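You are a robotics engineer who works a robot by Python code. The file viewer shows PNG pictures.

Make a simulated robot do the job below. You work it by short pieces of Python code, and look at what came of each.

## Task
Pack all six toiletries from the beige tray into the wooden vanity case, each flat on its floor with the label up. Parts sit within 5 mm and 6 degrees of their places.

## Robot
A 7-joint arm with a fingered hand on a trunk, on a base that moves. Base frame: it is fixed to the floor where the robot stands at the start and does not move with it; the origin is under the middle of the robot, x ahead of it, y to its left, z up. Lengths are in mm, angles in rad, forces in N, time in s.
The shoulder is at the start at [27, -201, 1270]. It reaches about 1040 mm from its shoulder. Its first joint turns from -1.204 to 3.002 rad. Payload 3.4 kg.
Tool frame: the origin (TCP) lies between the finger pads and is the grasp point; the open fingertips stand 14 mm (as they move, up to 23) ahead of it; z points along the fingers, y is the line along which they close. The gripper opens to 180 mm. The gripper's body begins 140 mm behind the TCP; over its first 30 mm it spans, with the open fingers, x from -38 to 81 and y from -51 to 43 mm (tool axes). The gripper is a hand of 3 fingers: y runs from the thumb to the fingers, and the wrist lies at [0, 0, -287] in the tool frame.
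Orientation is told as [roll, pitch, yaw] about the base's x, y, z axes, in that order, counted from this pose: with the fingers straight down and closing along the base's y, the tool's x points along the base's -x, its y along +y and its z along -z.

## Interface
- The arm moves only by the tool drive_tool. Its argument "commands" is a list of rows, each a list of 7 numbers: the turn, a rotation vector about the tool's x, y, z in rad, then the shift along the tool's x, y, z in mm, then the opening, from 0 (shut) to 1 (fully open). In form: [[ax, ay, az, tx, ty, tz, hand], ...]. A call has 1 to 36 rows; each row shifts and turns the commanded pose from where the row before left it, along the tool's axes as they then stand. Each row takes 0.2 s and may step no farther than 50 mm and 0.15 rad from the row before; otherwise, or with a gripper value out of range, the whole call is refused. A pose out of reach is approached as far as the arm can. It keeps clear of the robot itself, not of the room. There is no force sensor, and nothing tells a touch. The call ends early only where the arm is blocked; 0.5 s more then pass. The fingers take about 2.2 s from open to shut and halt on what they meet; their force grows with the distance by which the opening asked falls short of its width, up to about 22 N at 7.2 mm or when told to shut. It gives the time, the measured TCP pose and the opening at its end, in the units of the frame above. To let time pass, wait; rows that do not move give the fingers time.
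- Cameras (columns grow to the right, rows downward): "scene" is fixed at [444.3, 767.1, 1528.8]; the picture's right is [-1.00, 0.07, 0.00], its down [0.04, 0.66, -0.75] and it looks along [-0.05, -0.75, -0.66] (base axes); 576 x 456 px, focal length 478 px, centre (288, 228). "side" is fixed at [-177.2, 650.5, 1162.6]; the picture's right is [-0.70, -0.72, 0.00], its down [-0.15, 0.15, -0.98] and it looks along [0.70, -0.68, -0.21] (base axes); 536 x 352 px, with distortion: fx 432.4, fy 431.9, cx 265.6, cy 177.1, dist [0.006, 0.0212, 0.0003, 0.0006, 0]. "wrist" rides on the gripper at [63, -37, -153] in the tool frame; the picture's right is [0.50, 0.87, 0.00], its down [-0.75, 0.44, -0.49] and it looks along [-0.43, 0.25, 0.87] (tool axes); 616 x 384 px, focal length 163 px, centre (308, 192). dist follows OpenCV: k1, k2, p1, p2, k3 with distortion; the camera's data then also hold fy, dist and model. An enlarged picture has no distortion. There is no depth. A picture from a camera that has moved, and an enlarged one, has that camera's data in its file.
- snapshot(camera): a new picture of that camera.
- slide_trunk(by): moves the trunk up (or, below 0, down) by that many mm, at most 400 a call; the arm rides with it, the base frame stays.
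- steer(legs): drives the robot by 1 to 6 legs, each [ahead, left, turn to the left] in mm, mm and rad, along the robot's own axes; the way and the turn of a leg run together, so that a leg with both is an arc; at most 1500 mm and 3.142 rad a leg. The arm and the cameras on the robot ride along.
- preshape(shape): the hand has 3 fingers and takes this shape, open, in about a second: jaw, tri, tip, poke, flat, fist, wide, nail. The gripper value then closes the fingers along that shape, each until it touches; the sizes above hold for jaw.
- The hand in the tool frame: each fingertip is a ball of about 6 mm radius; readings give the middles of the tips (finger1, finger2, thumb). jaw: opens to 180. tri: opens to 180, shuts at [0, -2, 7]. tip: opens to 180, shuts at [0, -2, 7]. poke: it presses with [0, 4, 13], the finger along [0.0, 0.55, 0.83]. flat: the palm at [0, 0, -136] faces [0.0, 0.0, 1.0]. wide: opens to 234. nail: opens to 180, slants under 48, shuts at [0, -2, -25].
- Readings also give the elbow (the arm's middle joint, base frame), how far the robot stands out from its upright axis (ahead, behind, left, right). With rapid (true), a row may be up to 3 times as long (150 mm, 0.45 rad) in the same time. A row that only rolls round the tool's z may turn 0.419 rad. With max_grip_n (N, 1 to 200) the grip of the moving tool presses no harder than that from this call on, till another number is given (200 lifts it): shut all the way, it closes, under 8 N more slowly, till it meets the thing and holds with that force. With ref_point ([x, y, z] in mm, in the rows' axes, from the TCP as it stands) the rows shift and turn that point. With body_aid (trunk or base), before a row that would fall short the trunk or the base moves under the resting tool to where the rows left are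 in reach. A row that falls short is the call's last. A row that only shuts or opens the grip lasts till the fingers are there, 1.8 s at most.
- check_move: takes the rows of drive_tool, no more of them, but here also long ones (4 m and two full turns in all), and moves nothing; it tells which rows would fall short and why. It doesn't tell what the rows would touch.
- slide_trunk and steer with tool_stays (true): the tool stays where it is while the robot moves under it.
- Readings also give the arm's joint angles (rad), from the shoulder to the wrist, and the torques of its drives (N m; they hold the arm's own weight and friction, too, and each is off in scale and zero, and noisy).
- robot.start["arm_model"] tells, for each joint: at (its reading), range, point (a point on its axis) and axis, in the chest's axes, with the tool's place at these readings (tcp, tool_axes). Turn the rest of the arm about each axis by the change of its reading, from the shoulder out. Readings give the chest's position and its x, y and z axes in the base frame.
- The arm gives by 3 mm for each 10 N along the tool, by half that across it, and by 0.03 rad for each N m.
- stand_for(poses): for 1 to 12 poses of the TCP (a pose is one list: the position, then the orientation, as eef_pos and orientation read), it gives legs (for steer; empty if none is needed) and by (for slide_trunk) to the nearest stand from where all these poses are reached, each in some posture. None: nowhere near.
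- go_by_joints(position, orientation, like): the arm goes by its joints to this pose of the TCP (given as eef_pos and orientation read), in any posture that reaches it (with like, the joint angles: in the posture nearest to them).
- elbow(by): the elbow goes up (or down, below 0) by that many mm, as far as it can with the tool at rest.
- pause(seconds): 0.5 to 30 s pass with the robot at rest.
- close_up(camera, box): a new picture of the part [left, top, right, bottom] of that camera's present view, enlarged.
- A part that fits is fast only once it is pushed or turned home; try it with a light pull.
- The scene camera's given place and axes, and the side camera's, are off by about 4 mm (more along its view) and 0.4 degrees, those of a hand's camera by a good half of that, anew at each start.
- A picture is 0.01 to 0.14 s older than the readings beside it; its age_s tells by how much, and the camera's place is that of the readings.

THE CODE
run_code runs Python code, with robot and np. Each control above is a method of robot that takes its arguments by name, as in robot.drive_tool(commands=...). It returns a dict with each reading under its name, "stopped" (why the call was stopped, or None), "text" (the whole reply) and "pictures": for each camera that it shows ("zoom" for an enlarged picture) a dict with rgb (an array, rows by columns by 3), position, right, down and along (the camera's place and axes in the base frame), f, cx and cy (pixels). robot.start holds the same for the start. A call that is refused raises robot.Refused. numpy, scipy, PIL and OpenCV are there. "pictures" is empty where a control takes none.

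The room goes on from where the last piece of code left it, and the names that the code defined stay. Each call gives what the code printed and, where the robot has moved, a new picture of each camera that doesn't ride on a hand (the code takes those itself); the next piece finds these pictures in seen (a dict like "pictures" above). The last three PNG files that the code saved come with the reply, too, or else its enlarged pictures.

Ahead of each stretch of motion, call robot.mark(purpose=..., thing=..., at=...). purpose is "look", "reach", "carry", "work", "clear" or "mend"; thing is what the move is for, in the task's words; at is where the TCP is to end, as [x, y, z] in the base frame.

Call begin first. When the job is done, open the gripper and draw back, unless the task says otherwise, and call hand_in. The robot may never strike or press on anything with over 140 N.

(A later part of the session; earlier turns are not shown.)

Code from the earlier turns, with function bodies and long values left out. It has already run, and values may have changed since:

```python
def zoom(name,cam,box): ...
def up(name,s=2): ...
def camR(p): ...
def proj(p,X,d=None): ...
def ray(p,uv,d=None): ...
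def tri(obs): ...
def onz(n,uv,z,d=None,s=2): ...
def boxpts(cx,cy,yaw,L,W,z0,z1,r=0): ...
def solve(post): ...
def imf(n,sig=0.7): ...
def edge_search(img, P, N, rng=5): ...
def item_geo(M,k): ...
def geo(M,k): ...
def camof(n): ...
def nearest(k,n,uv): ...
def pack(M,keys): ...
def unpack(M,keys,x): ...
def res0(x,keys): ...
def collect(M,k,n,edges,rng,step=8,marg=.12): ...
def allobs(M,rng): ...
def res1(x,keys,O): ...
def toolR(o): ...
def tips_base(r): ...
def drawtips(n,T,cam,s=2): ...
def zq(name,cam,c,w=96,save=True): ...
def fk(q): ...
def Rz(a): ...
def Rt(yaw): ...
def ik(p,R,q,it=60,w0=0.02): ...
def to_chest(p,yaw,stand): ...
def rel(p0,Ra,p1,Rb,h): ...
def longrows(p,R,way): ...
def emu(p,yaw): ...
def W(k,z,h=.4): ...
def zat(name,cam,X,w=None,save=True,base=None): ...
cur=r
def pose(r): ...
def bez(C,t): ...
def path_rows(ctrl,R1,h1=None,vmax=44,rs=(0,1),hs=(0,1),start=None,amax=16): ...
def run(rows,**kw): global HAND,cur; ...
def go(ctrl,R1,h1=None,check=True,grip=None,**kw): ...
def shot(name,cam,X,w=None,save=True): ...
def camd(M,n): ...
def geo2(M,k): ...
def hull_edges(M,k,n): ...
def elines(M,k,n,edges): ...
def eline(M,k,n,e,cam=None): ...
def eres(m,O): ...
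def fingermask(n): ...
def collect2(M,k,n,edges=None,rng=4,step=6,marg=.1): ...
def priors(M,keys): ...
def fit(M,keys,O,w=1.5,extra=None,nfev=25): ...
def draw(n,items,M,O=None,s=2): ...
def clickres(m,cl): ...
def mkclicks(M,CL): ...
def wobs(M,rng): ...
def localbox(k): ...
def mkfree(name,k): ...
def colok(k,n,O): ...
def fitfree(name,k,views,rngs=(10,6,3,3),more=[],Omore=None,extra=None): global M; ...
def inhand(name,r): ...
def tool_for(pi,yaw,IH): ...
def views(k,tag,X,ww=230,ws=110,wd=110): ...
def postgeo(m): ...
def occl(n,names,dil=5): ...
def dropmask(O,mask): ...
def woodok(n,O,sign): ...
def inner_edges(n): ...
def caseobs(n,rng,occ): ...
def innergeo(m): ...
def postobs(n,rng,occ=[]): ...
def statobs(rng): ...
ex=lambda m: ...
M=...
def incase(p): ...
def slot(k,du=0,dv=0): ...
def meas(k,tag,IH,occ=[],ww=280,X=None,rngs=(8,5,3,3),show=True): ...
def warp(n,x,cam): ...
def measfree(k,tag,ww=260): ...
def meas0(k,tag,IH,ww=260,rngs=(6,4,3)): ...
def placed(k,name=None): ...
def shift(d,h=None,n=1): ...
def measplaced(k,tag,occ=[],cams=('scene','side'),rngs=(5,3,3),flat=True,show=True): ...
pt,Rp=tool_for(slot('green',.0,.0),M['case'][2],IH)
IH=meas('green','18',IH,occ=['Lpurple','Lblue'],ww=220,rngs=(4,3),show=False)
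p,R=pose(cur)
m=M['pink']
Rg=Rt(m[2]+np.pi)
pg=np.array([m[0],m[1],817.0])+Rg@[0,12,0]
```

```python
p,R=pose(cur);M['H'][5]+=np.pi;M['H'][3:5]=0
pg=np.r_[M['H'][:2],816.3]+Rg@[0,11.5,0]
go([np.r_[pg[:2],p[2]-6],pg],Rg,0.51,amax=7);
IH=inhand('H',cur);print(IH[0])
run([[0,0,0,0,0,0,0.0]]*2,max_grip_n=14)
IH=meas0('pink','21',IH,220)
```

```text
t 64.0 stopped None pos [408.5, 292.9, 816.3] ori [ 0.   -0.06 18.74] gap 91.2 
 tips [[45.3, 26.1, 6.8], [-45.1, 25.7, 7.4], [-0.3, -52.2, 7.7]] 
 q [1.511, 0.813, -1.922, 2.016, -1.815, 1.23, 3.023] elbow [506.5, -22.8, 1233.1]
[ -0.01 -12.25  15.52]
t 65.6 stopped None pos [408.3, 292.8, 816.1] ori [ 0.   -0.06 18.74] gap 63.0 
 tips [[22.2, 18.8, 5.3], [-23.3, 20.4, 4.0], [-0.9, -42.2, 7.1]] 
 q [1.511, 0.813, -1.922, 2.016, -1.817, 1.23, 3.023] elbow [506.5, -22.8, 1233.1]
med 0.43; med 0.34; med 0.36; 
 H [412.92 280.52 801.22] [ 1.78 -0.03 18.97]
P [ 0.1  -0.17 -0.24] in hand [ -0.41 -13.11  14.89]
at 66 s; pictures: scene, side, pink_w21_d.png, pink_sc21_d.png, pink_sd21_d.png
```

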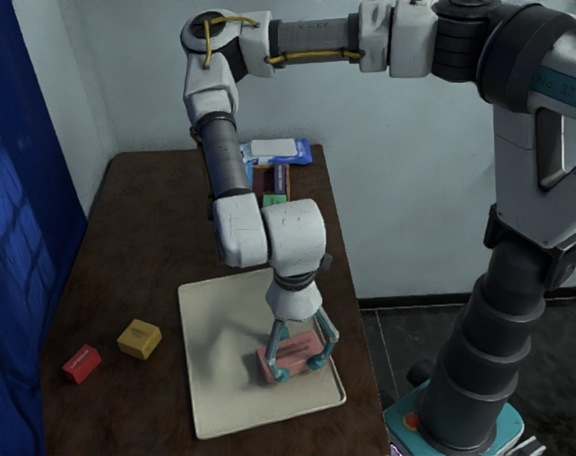

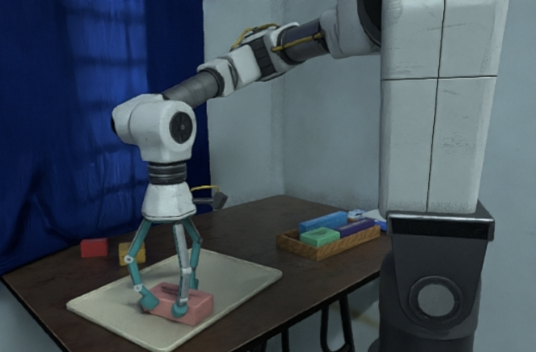

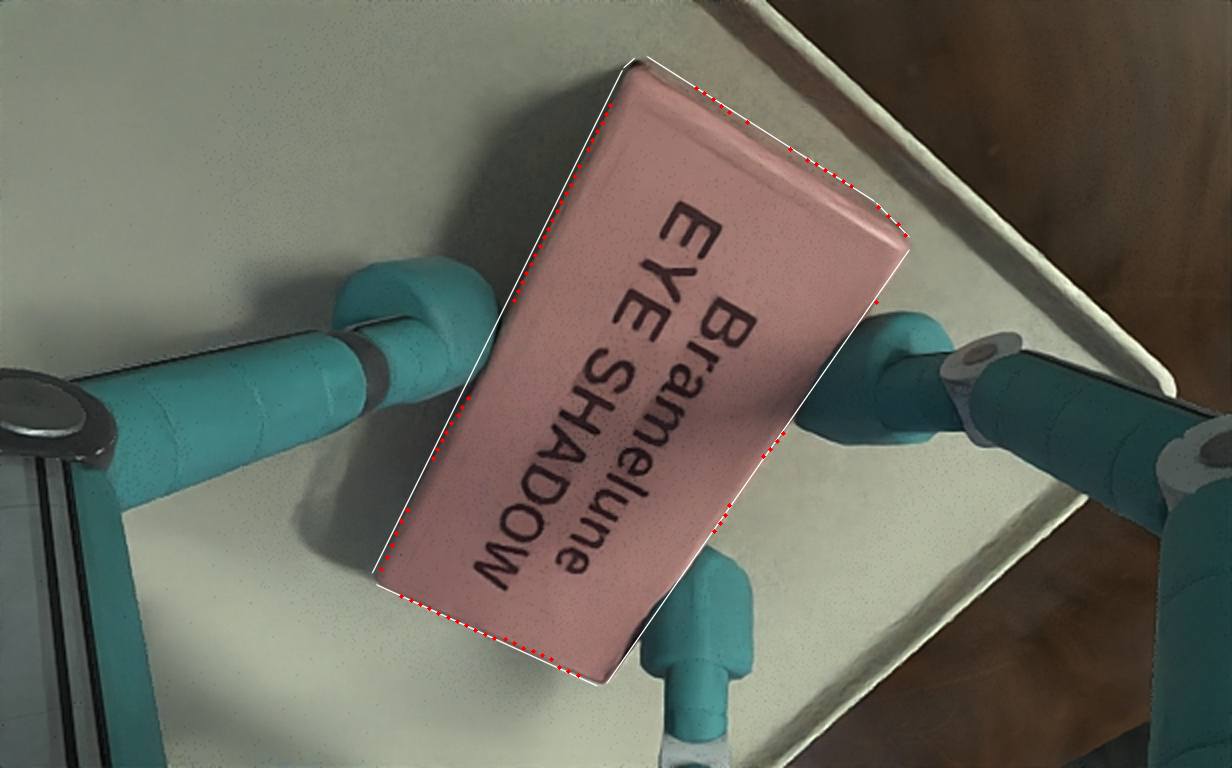

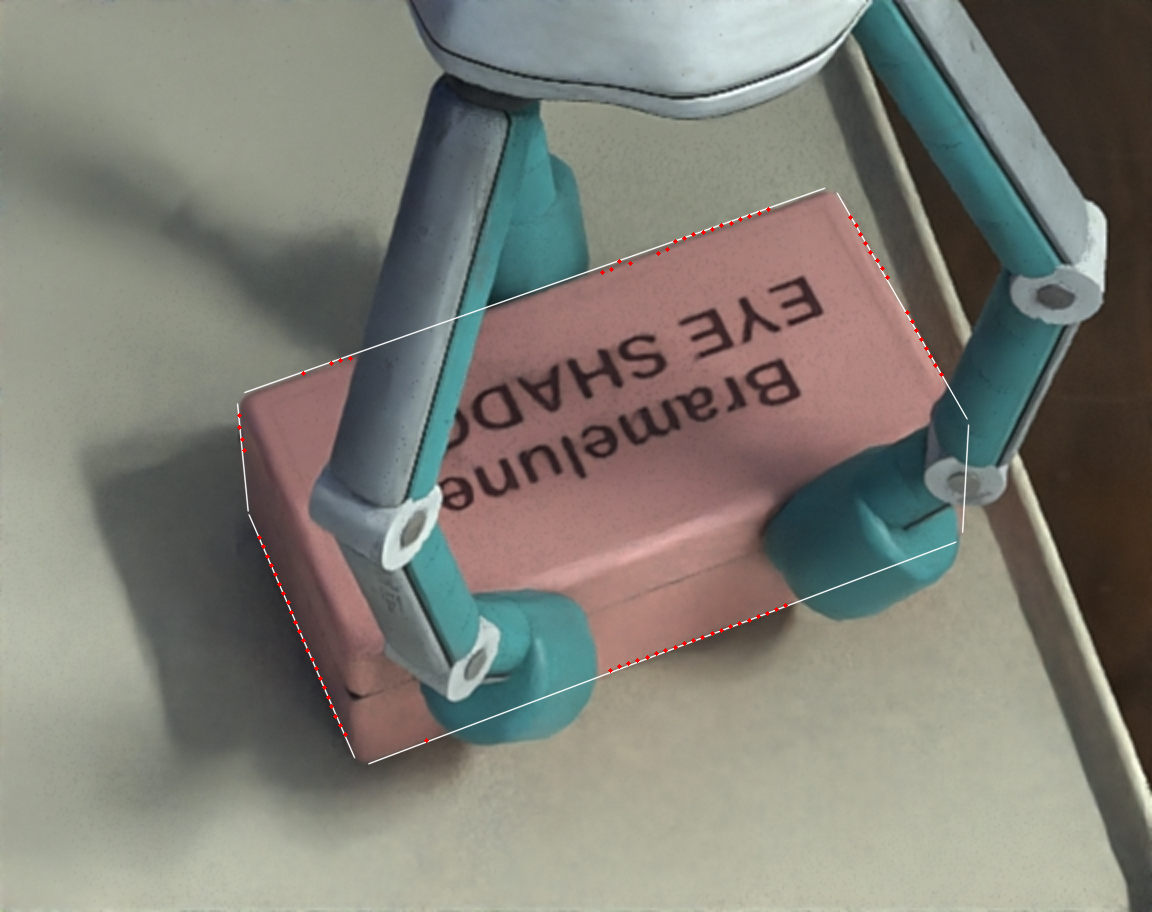

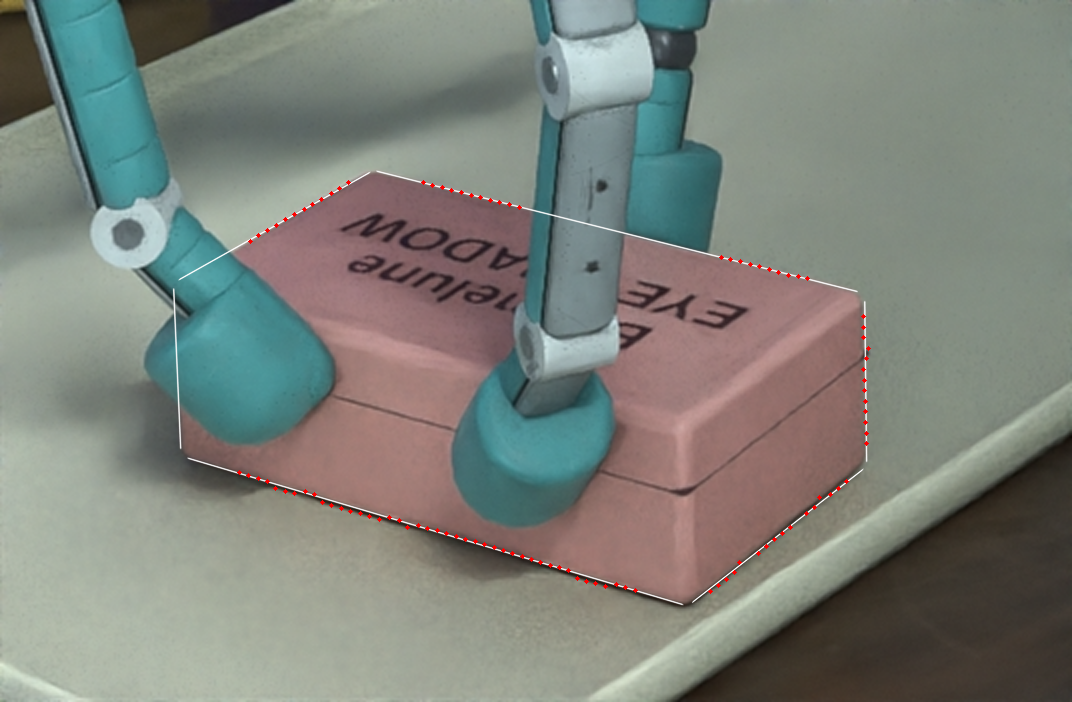

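```python
pt,Rp=tool_for(slot('pink'),M['case'][2],IH);print(pt)
robot.mark(purpose='carry',thing='eye shadow',at=(pt+[0,0,16]).round(1).tolist())
p,_=pose(cur)
rows,way=path_rows([p+[0,0,125],pt+[0,0,135],pt+[0,0,44]],Rt(M['case'][2]),None,vmax=38,amax=9,rs=(.12,.85))
for w in way: print(w[0].round(),end=' ')
t=robot.check_move(commands=rows)['text'];print(t[:200])
if t.startswith('every'):
    run(rows,max_grip_n=13)
    IH=meas('pink','22',IH,occ=['Lpurple','Lblue','Lgreen'],ww=240)
```

```text
[ 432.57 -242.23  822.66]
[408. 292. 822.] [409. 288. 836.] [409. 274. 855.] [410. 247. 873.] [412. 214. 888.] [413. 179. 899.] [415. 143. 907.] [417. 107. 914.] [418.  71. 918.] [420.  34. 922.] [422.  -2. 924.] [423. -39. 924.] [425. -76. 924.] [ 427. -112.  921.] [ 428. -148.  916.] [ 430. -184.  909.] [ 431. -214.  898.] [ 432. -234.  885.] [ 433. -241.  873.] [ 433. -242.  867.] every row is in reach
fingertips at the last pose, as now bent (base frame): [[412.0, -263.0, 861.0], [413.0, -218.0, 861.0], [474.0, -244.0, 859.0]]
t 71.0 stopped None pos [432.3, -241.8, 864.3] ori [ 0.11 -0.11 87.55] gap 62.1 
 tips [[19.4, 18.0, 6.1], [-21.1, 16.8, 5.1], [-0.2, -44.2, 7.2]] 
 q [1.691, 2.286, -1.854, 1.894, -1.702, 1.386, 0.194] elbow [91.0, -321.1, 1225.6]
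med 0.23; med 0.21; med 0.19; med 0.19; 
 H [ 445.6  -242.46  849.41] [ 1.5   0.02 87.57]
P [-0.28  0.55 -0.37] [0.09 0.05 0.06] in hand [  0.12 -13.34  14.87]
off slot u,v [-0.06 -0.54] dz 41.220180337614124 dyaw -0.09488781791700518
at 71 s; pictures: scene, side, pink_w22_d.png, pink_sc22_d.png, pink_sd22_d.png
```

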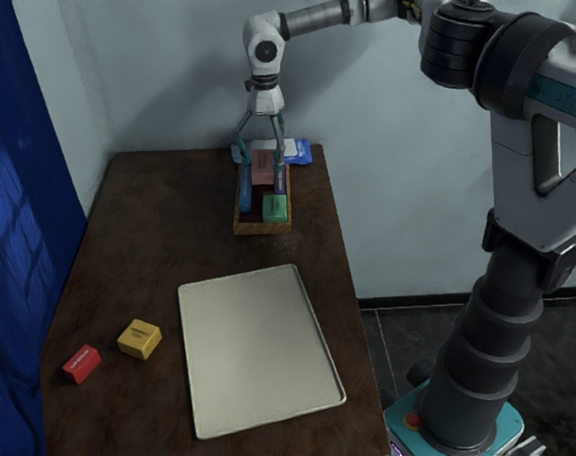

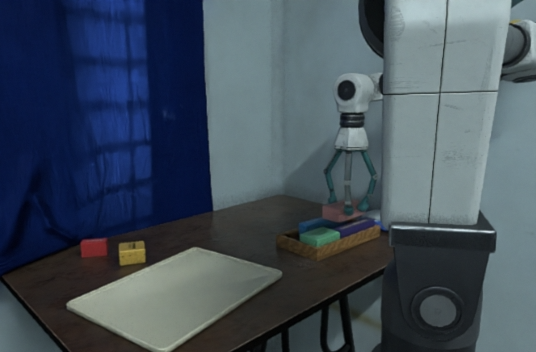

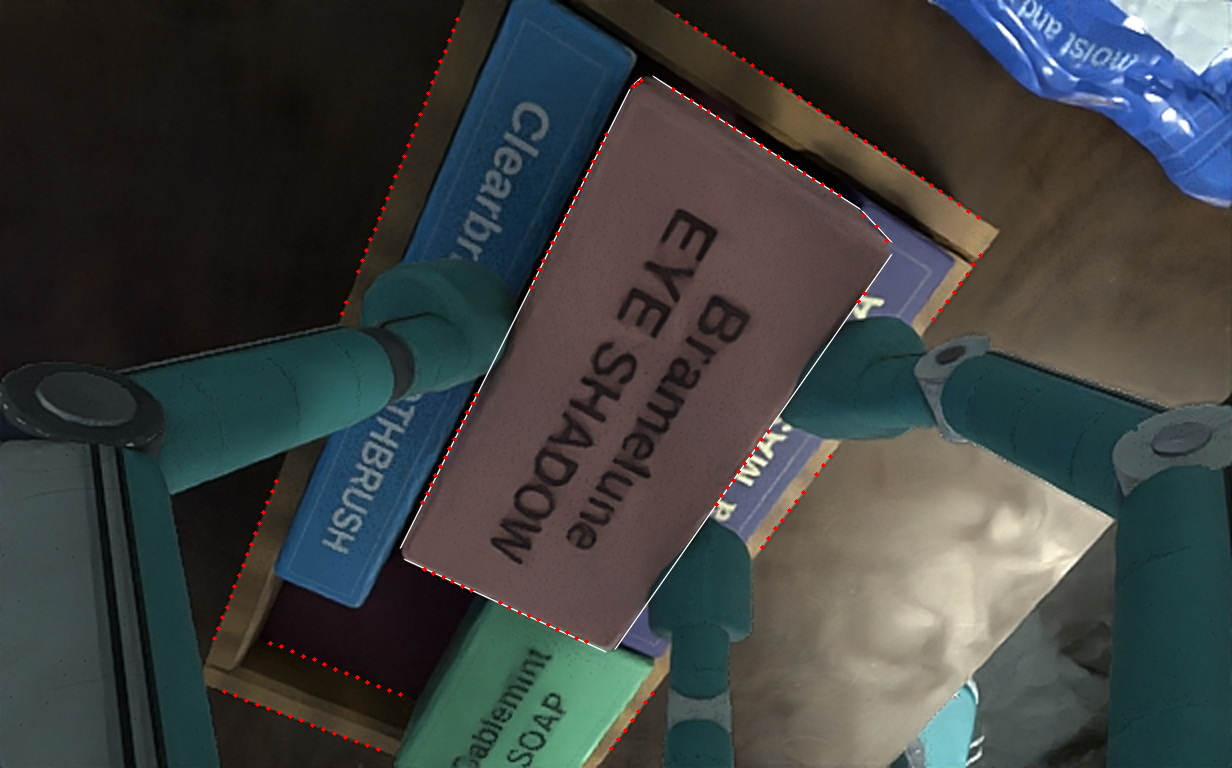

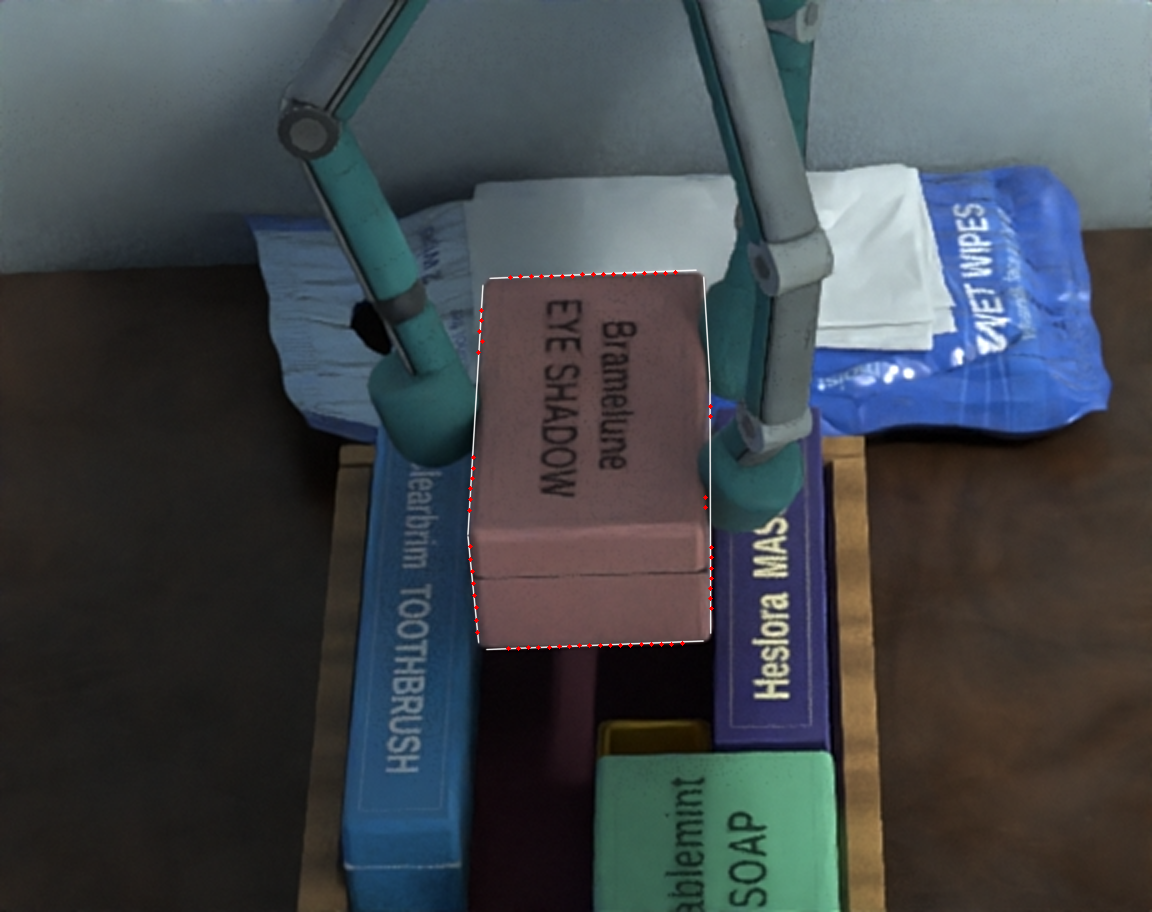

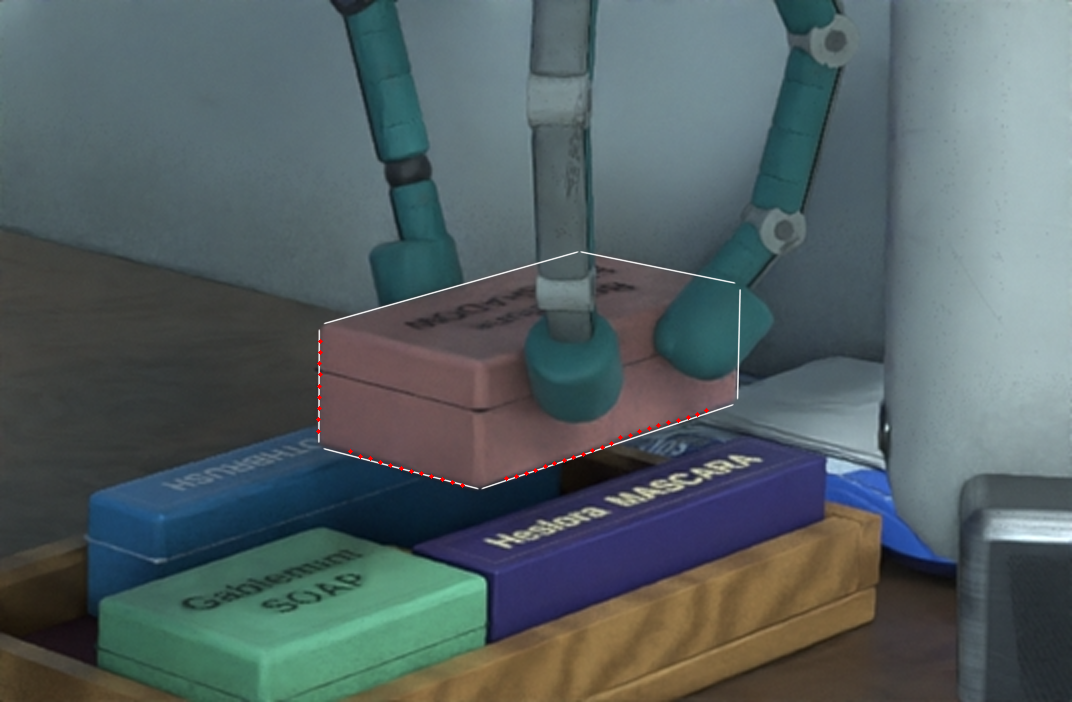

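```python
pt,Rp=tool_for(slot('pink',0,.2),M['case'][2],IH);p,_=pose(cur)
go([np.r_[pt[:2],p[2]-1],np.r_[pt[:2],p[2]-3],pt+[0,0,25]],Rp,None,vmax=5,amax=2.5,rs=(0,.4));
IH=meas('pink','23',IH,occ=['Lpurple','Lblue','Lgreen'],ww=240,rngs=(5,3,3))
```

```text
t 72.3 stopped None pos [432.2, -241.6, 848.3] ori [-1.43  0.   87.55] gap 62.1 
 tips [[19.4, 18.0, 6.1], [-21.1, 16.8, 5.1], [-0.2, -44.2, 7.2]] 
 q [1.7, 2.295, -1.899, 1.894, -1.724, 1.326, 0.194] elbow [85.3, -322.1, 1223.0]
med 0.18; med 0.19; med 0.19; 
 H [ 447.36 -242.32  833.25] [-0.2   0.08 87.48]
P [-0.31  0.13 -0.03] [-0.02  0.02  0.05] in hand [  0.07 -14.79  15.43]
off slot u,v [0.15 1.21] dz 25.06115553674738 dyaw -0.18112713669567881
at 72 s; pictures: scene, side, pink_w23_d.png, pink_sc23_d.png, pink_sd23_d.png
```

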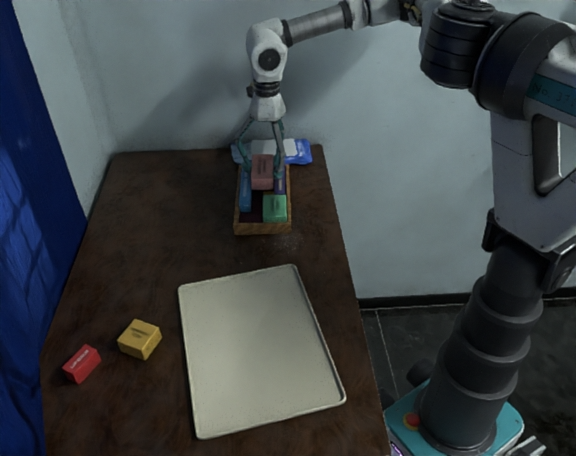

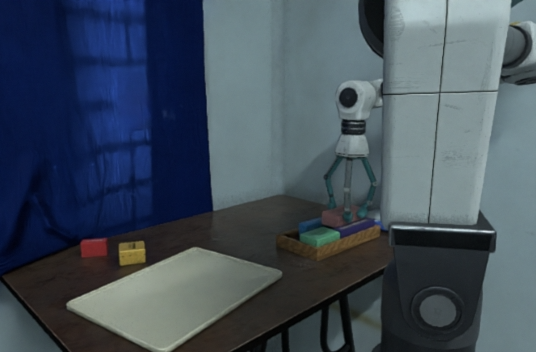

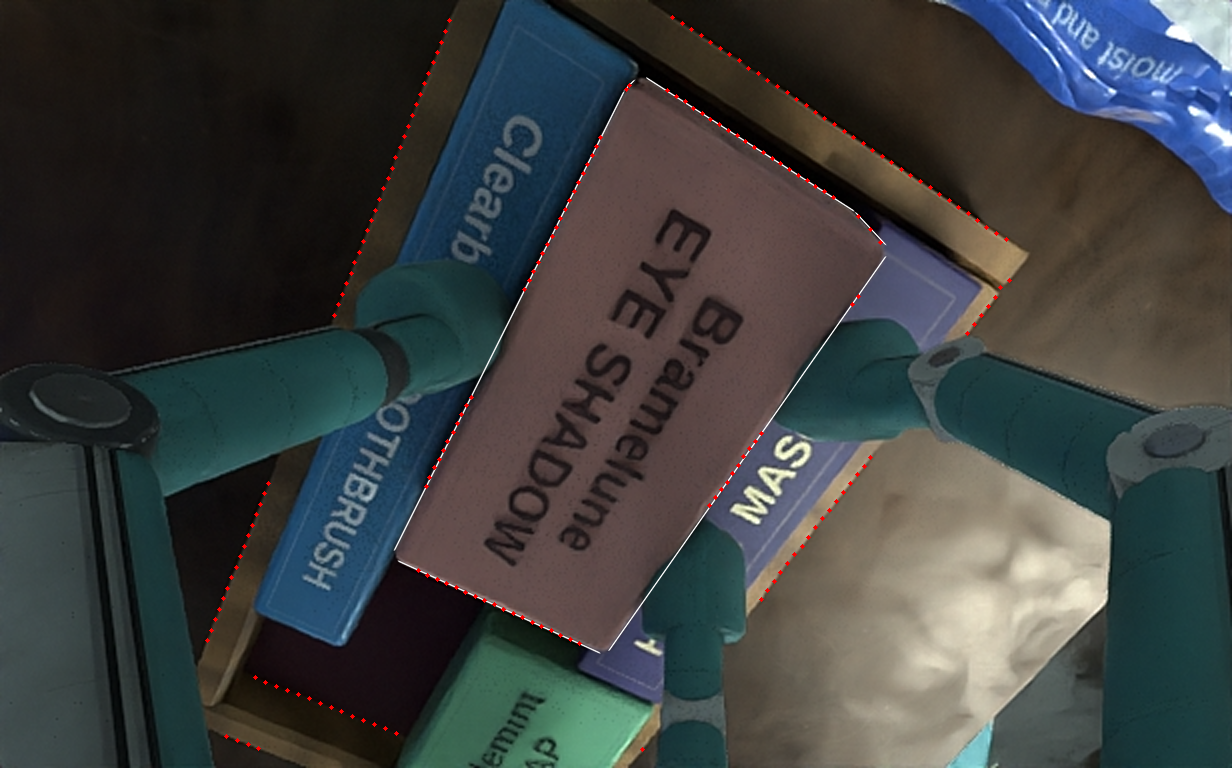

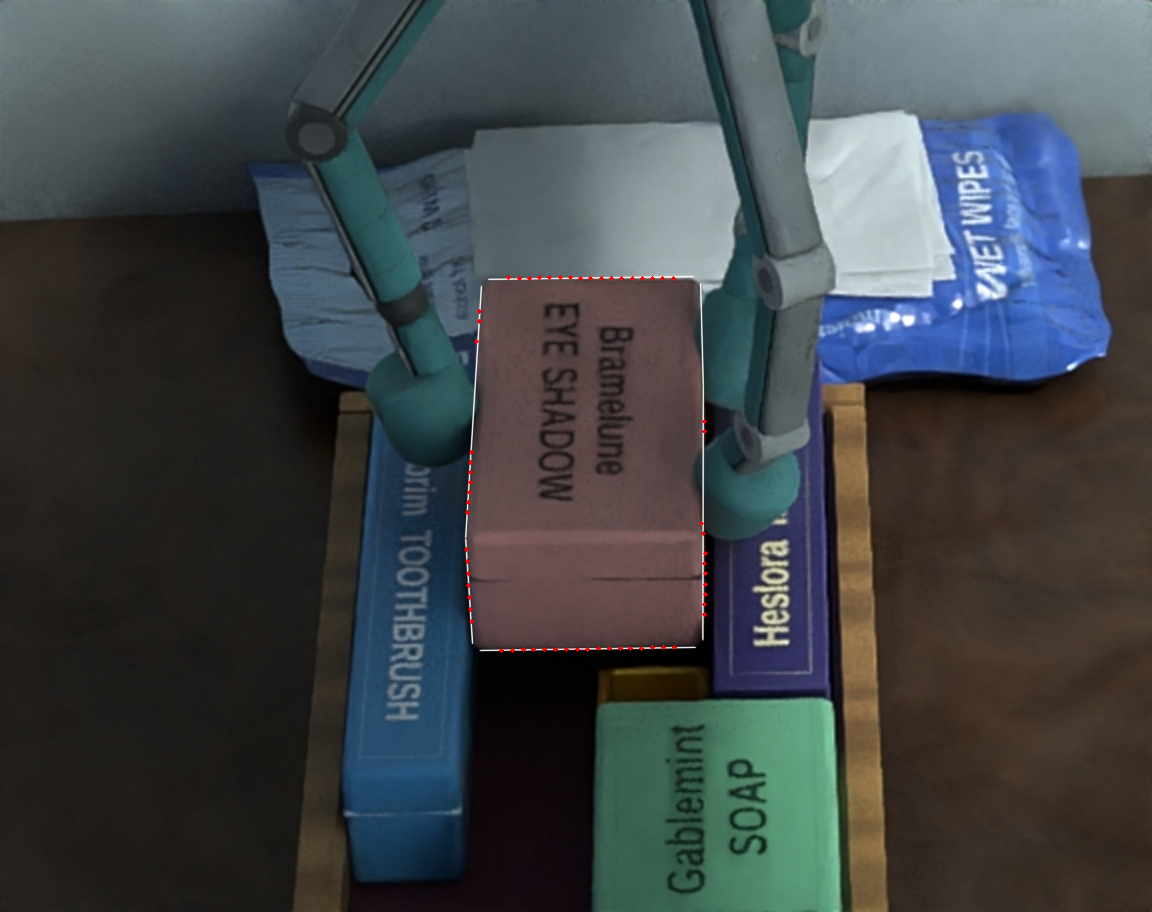

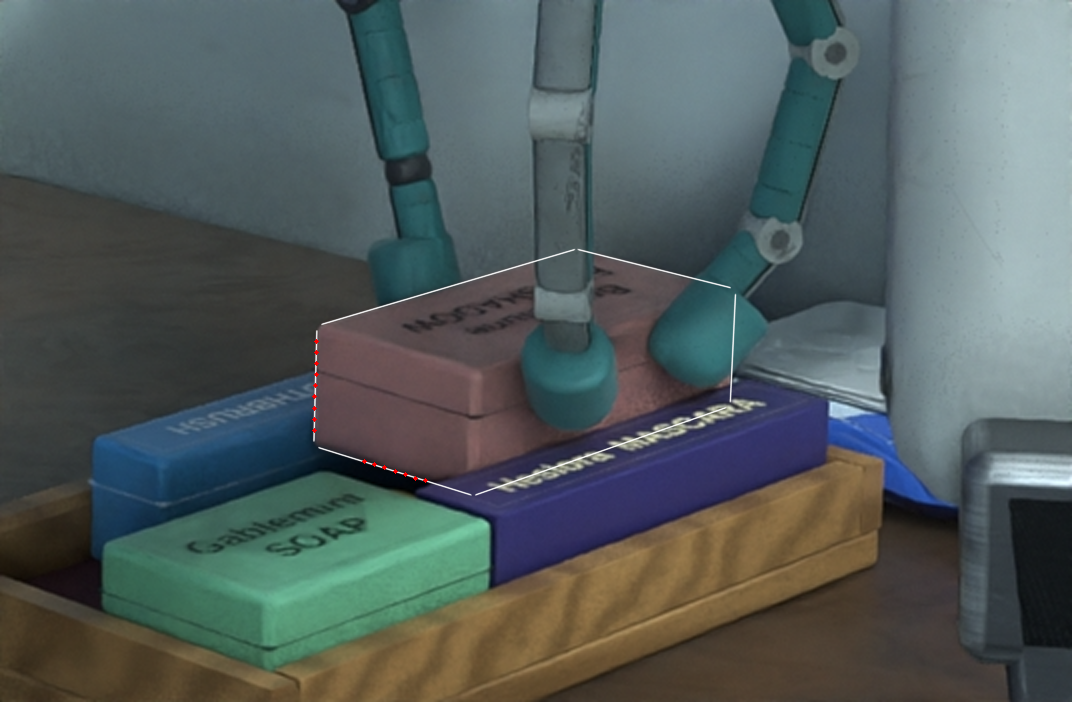

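```python
run(shift([-1.2,-0.3,-3])+shift([0,0,-5.4],n=2))
IH=meas('pink','24',IH,occ=['Lpurple','Lblue','Lgreen'],ww=240,rngs=(4,3,3))
print(tips_base(cur))
```

```text
t 73.3 stopped None pos [429.9, -243.0, 841.2] ori [-1.43  0.   87.55] gap 62.1 
 tips [[19.4, 18.0, 6.1], [-21.1, 16.8, 5.1], [-0.2, -44.2, 7.2]] 
 q [1.7, 2.295, -1.92, 1.892, -1.733, 1.304, 0.195] elbow [84.3, -323.0, 1222.1]
med 0.3; med 0.37; med 0.27; 
 H [ 446.   -244.19  827.18] [-3.41  0.56 87.5 ]
P [-0.81 -0.48 -0.71] [-0.11  0.11  0.04] in hand [  0.5  -15.78  14.42]
off slot u,v [-1.77 -0.07] dz 18.99223820114048 dyaw -0.16785226403596454
[[ 411.24 -261.62  834.65]
 [ 414.15 -221.21  835.68]
 [ 474.23 -244.7   835.11]]
at 73 s; pictures: scene, side, pink_w24_d.png, pink_sc24_d.png, pink_sd24_d.png
```

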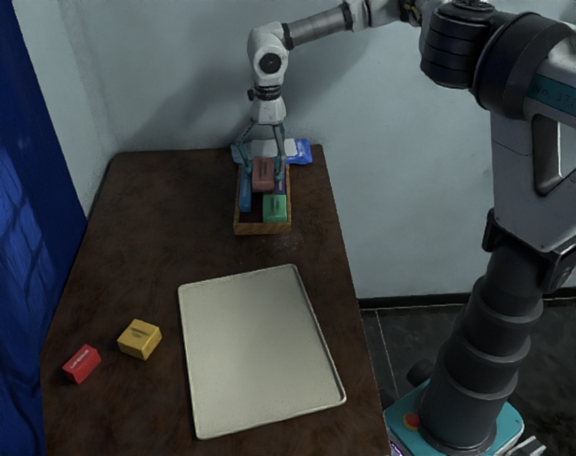

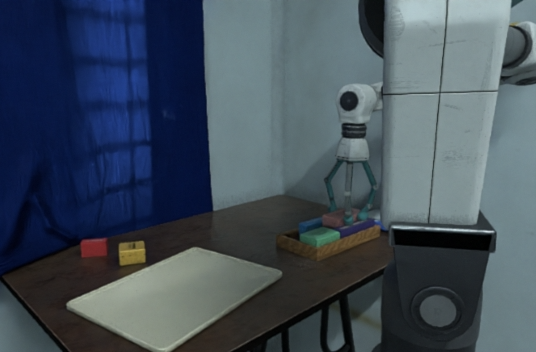

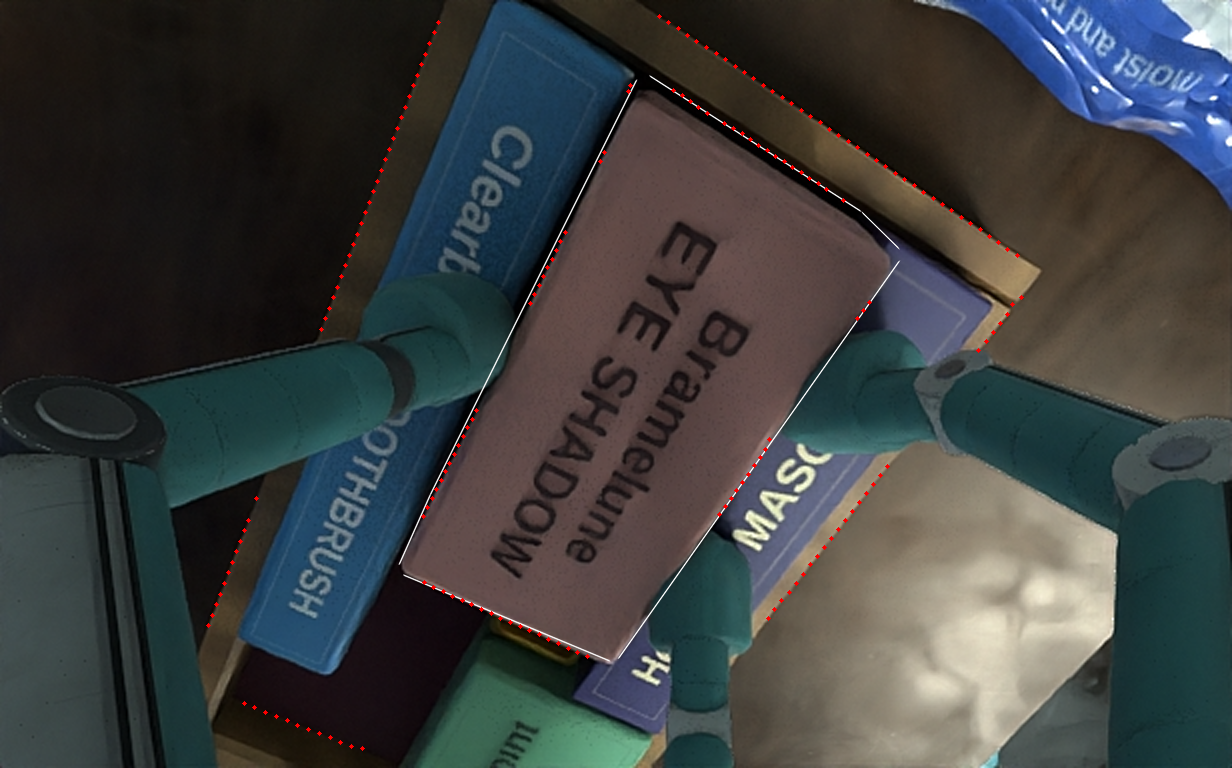

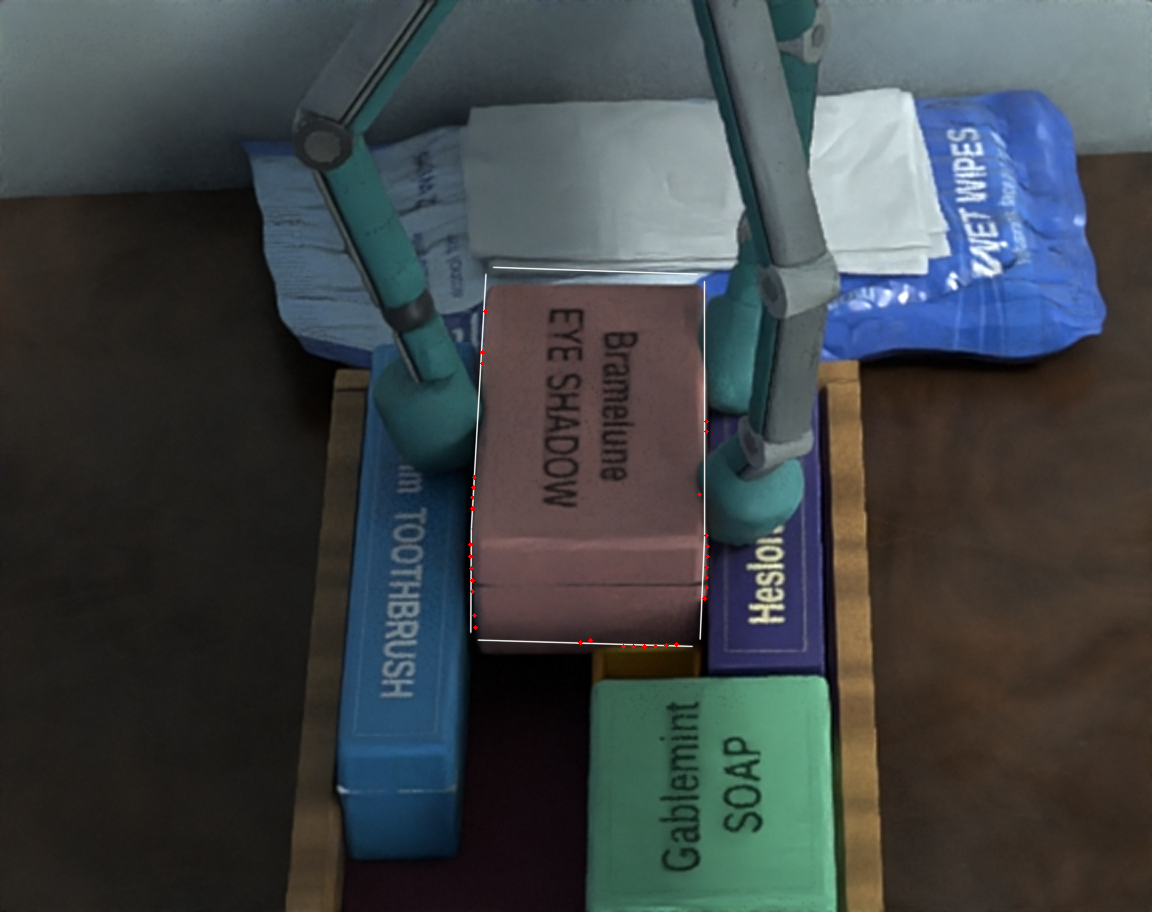

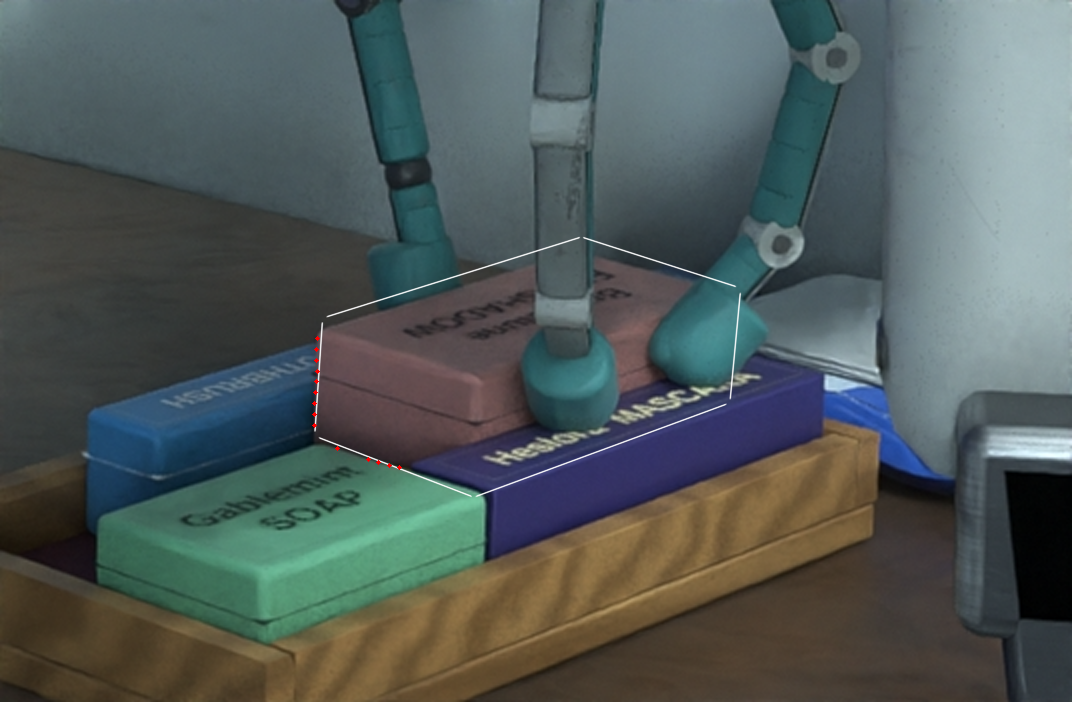

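```python
M['H']=np.array([446.16,-242.6,824.85,0,0,np.radians(87.48)]);M['P24']=np.zeros(6)
V=['pink_w24','pink_sc24','pink_sd24']
# wrist pose from the case alone
for rng in(6,4,3): M=fit(M,['P24'],caseobs(V[0],rng,['H','Lpurple','Lblue','Lgreen']),nfev=10)
O=fitfree('H','pink',V[:2],rngs=(3,2.5,2.5),extra=lambda m:m['H'][3:5]*300)
print('off',incase(M['H'])-incase(slot('pink')),'dz',M['H'][2]-slot('pink')[2])
for n in V:draw(n,['H'],M,O)
```

```text
med 0.22; med 0.21; med 0.2; med 0.19; med 0.25; med 0.25; 
 H [ 445.33 -242.22  825.12] [-0.15 -0.09 87.39]
off [ 0.17 -0.82] dz 16.933057853023115
at 73 s; pictures: pink_w24_d.png, pink_sc24_d.png, pink_sd24_d.png
```

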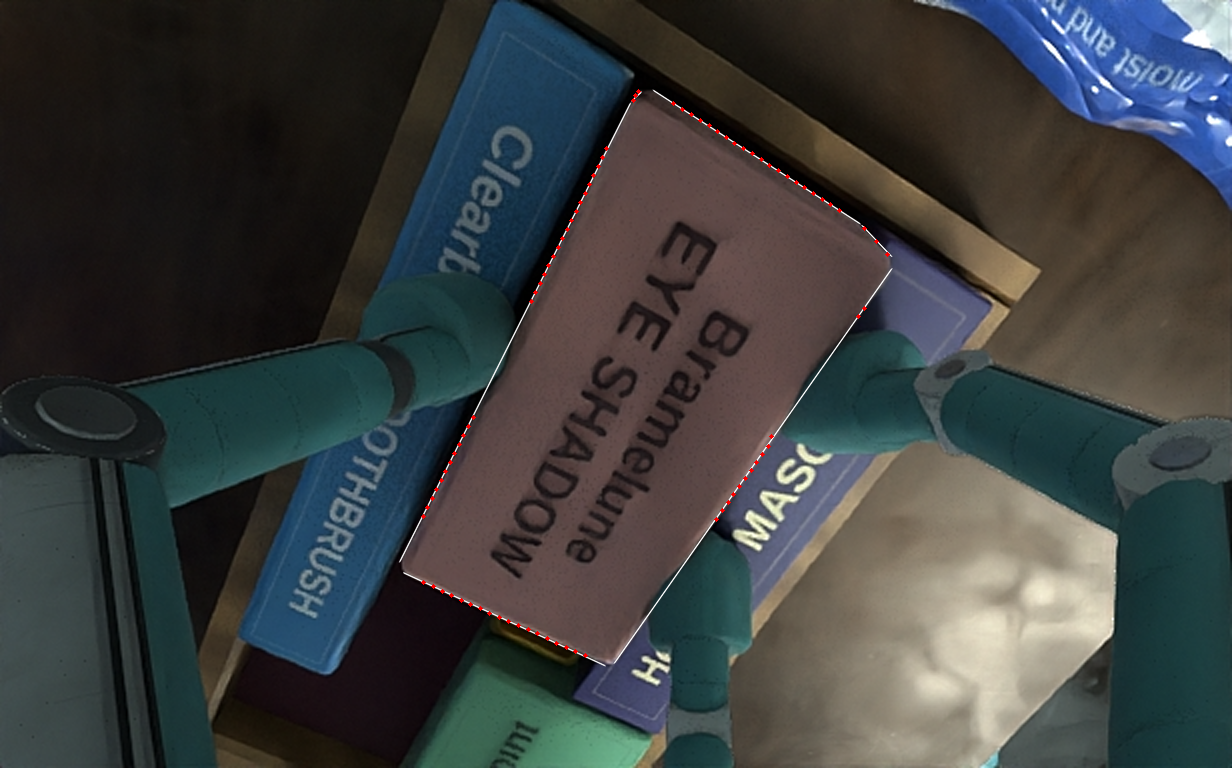

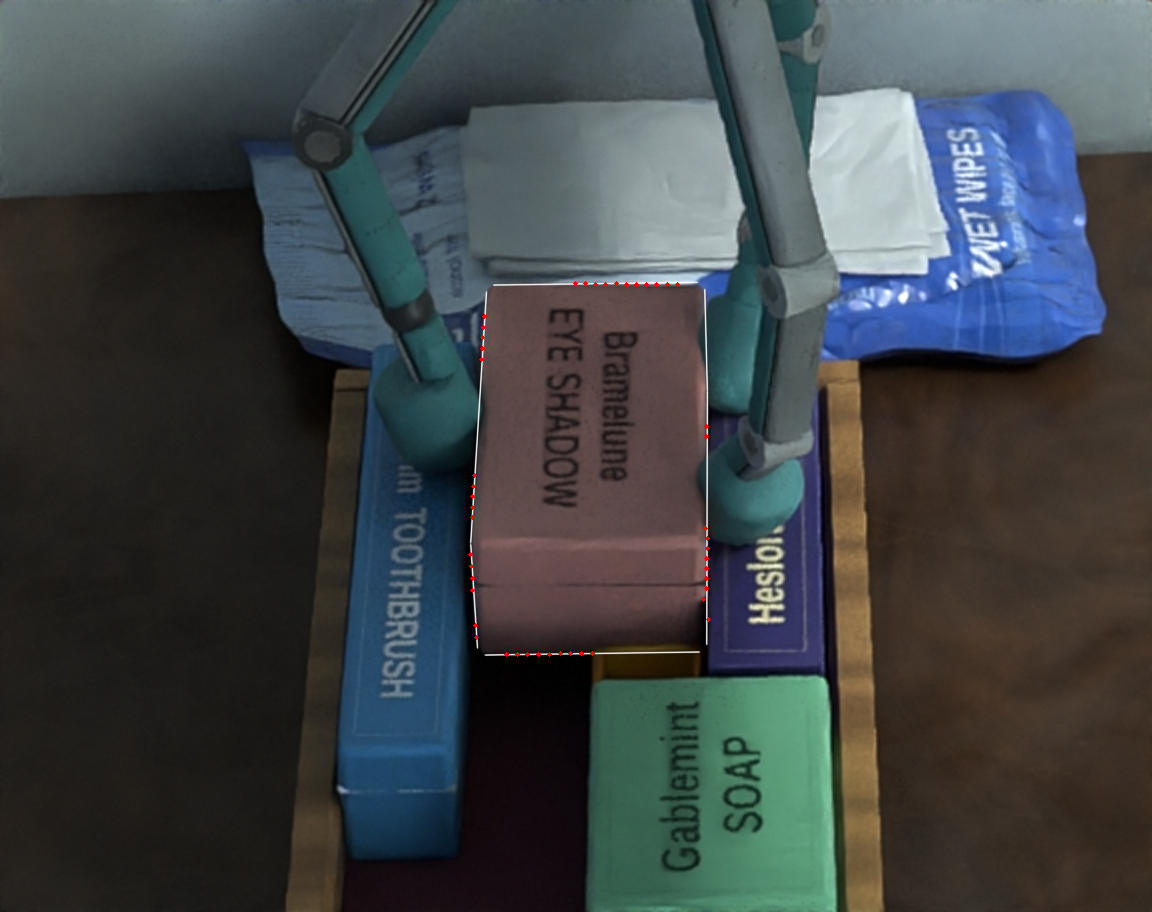

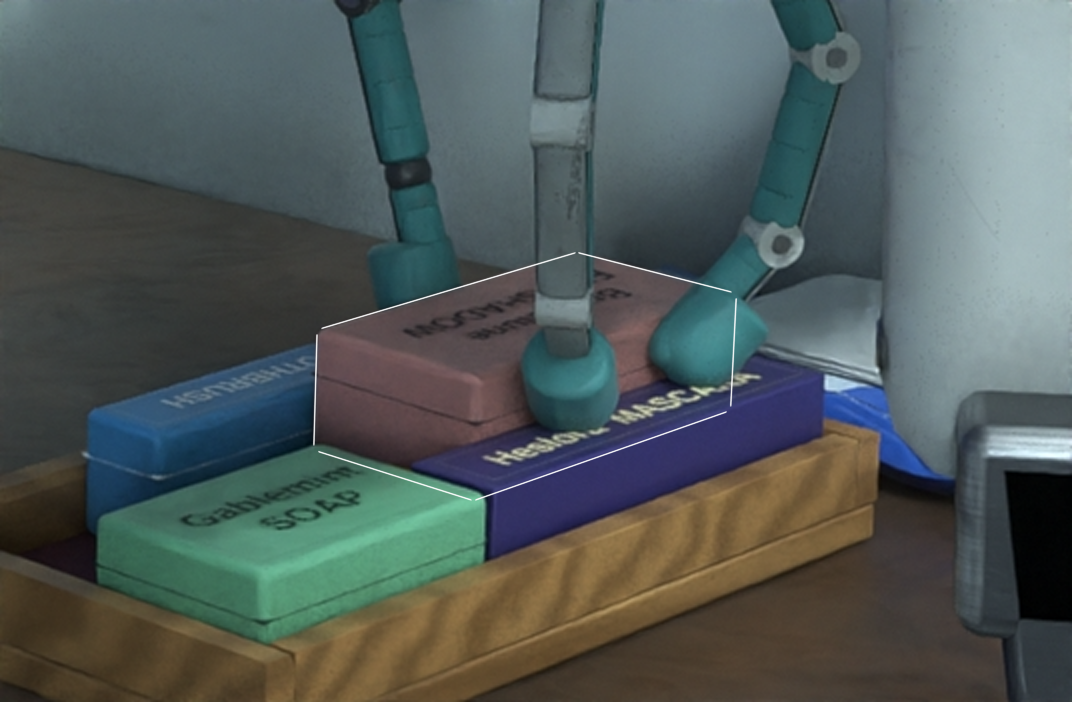

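```python
p,R=pose(cur)
robot.mark(purpose='clear',thing='eye shadow',at=(p+[0,0,30]).round(1).tolist())
run(shift([0.7,-0.2,-1.2])+[[0,0,0,0,0,0,0.0],[0,0,0,0,0,0,0.50]])
placed('pink');measplaced('pink','25',flat=False)
```

```text
t 75.1 stopped None pos [431.8, -242.3, 841.4] ori [-1.43  0.06 87.55] gap 94.7 
 tips [[49.6, 27.4, 7.3], [-49.5, 27.1, 7.6], [-0.2, -51.9, 6.6]] 
 q [1.7, 2.29, -1.922, 1.887, -1.733, 1.304, 0.195] elbow [87.2, -321.9, 1222.6]
med 0.23; med 0.24; med 0.24; 
 pink off slot u,v [-0.35  1.08] dz -0.15 tilt [ 0.22 -0.48] dyaw -0.08
at 75 s; pictures: scene, side, Lpink_sc25_d.png, Lpink_sd25_d.png
```

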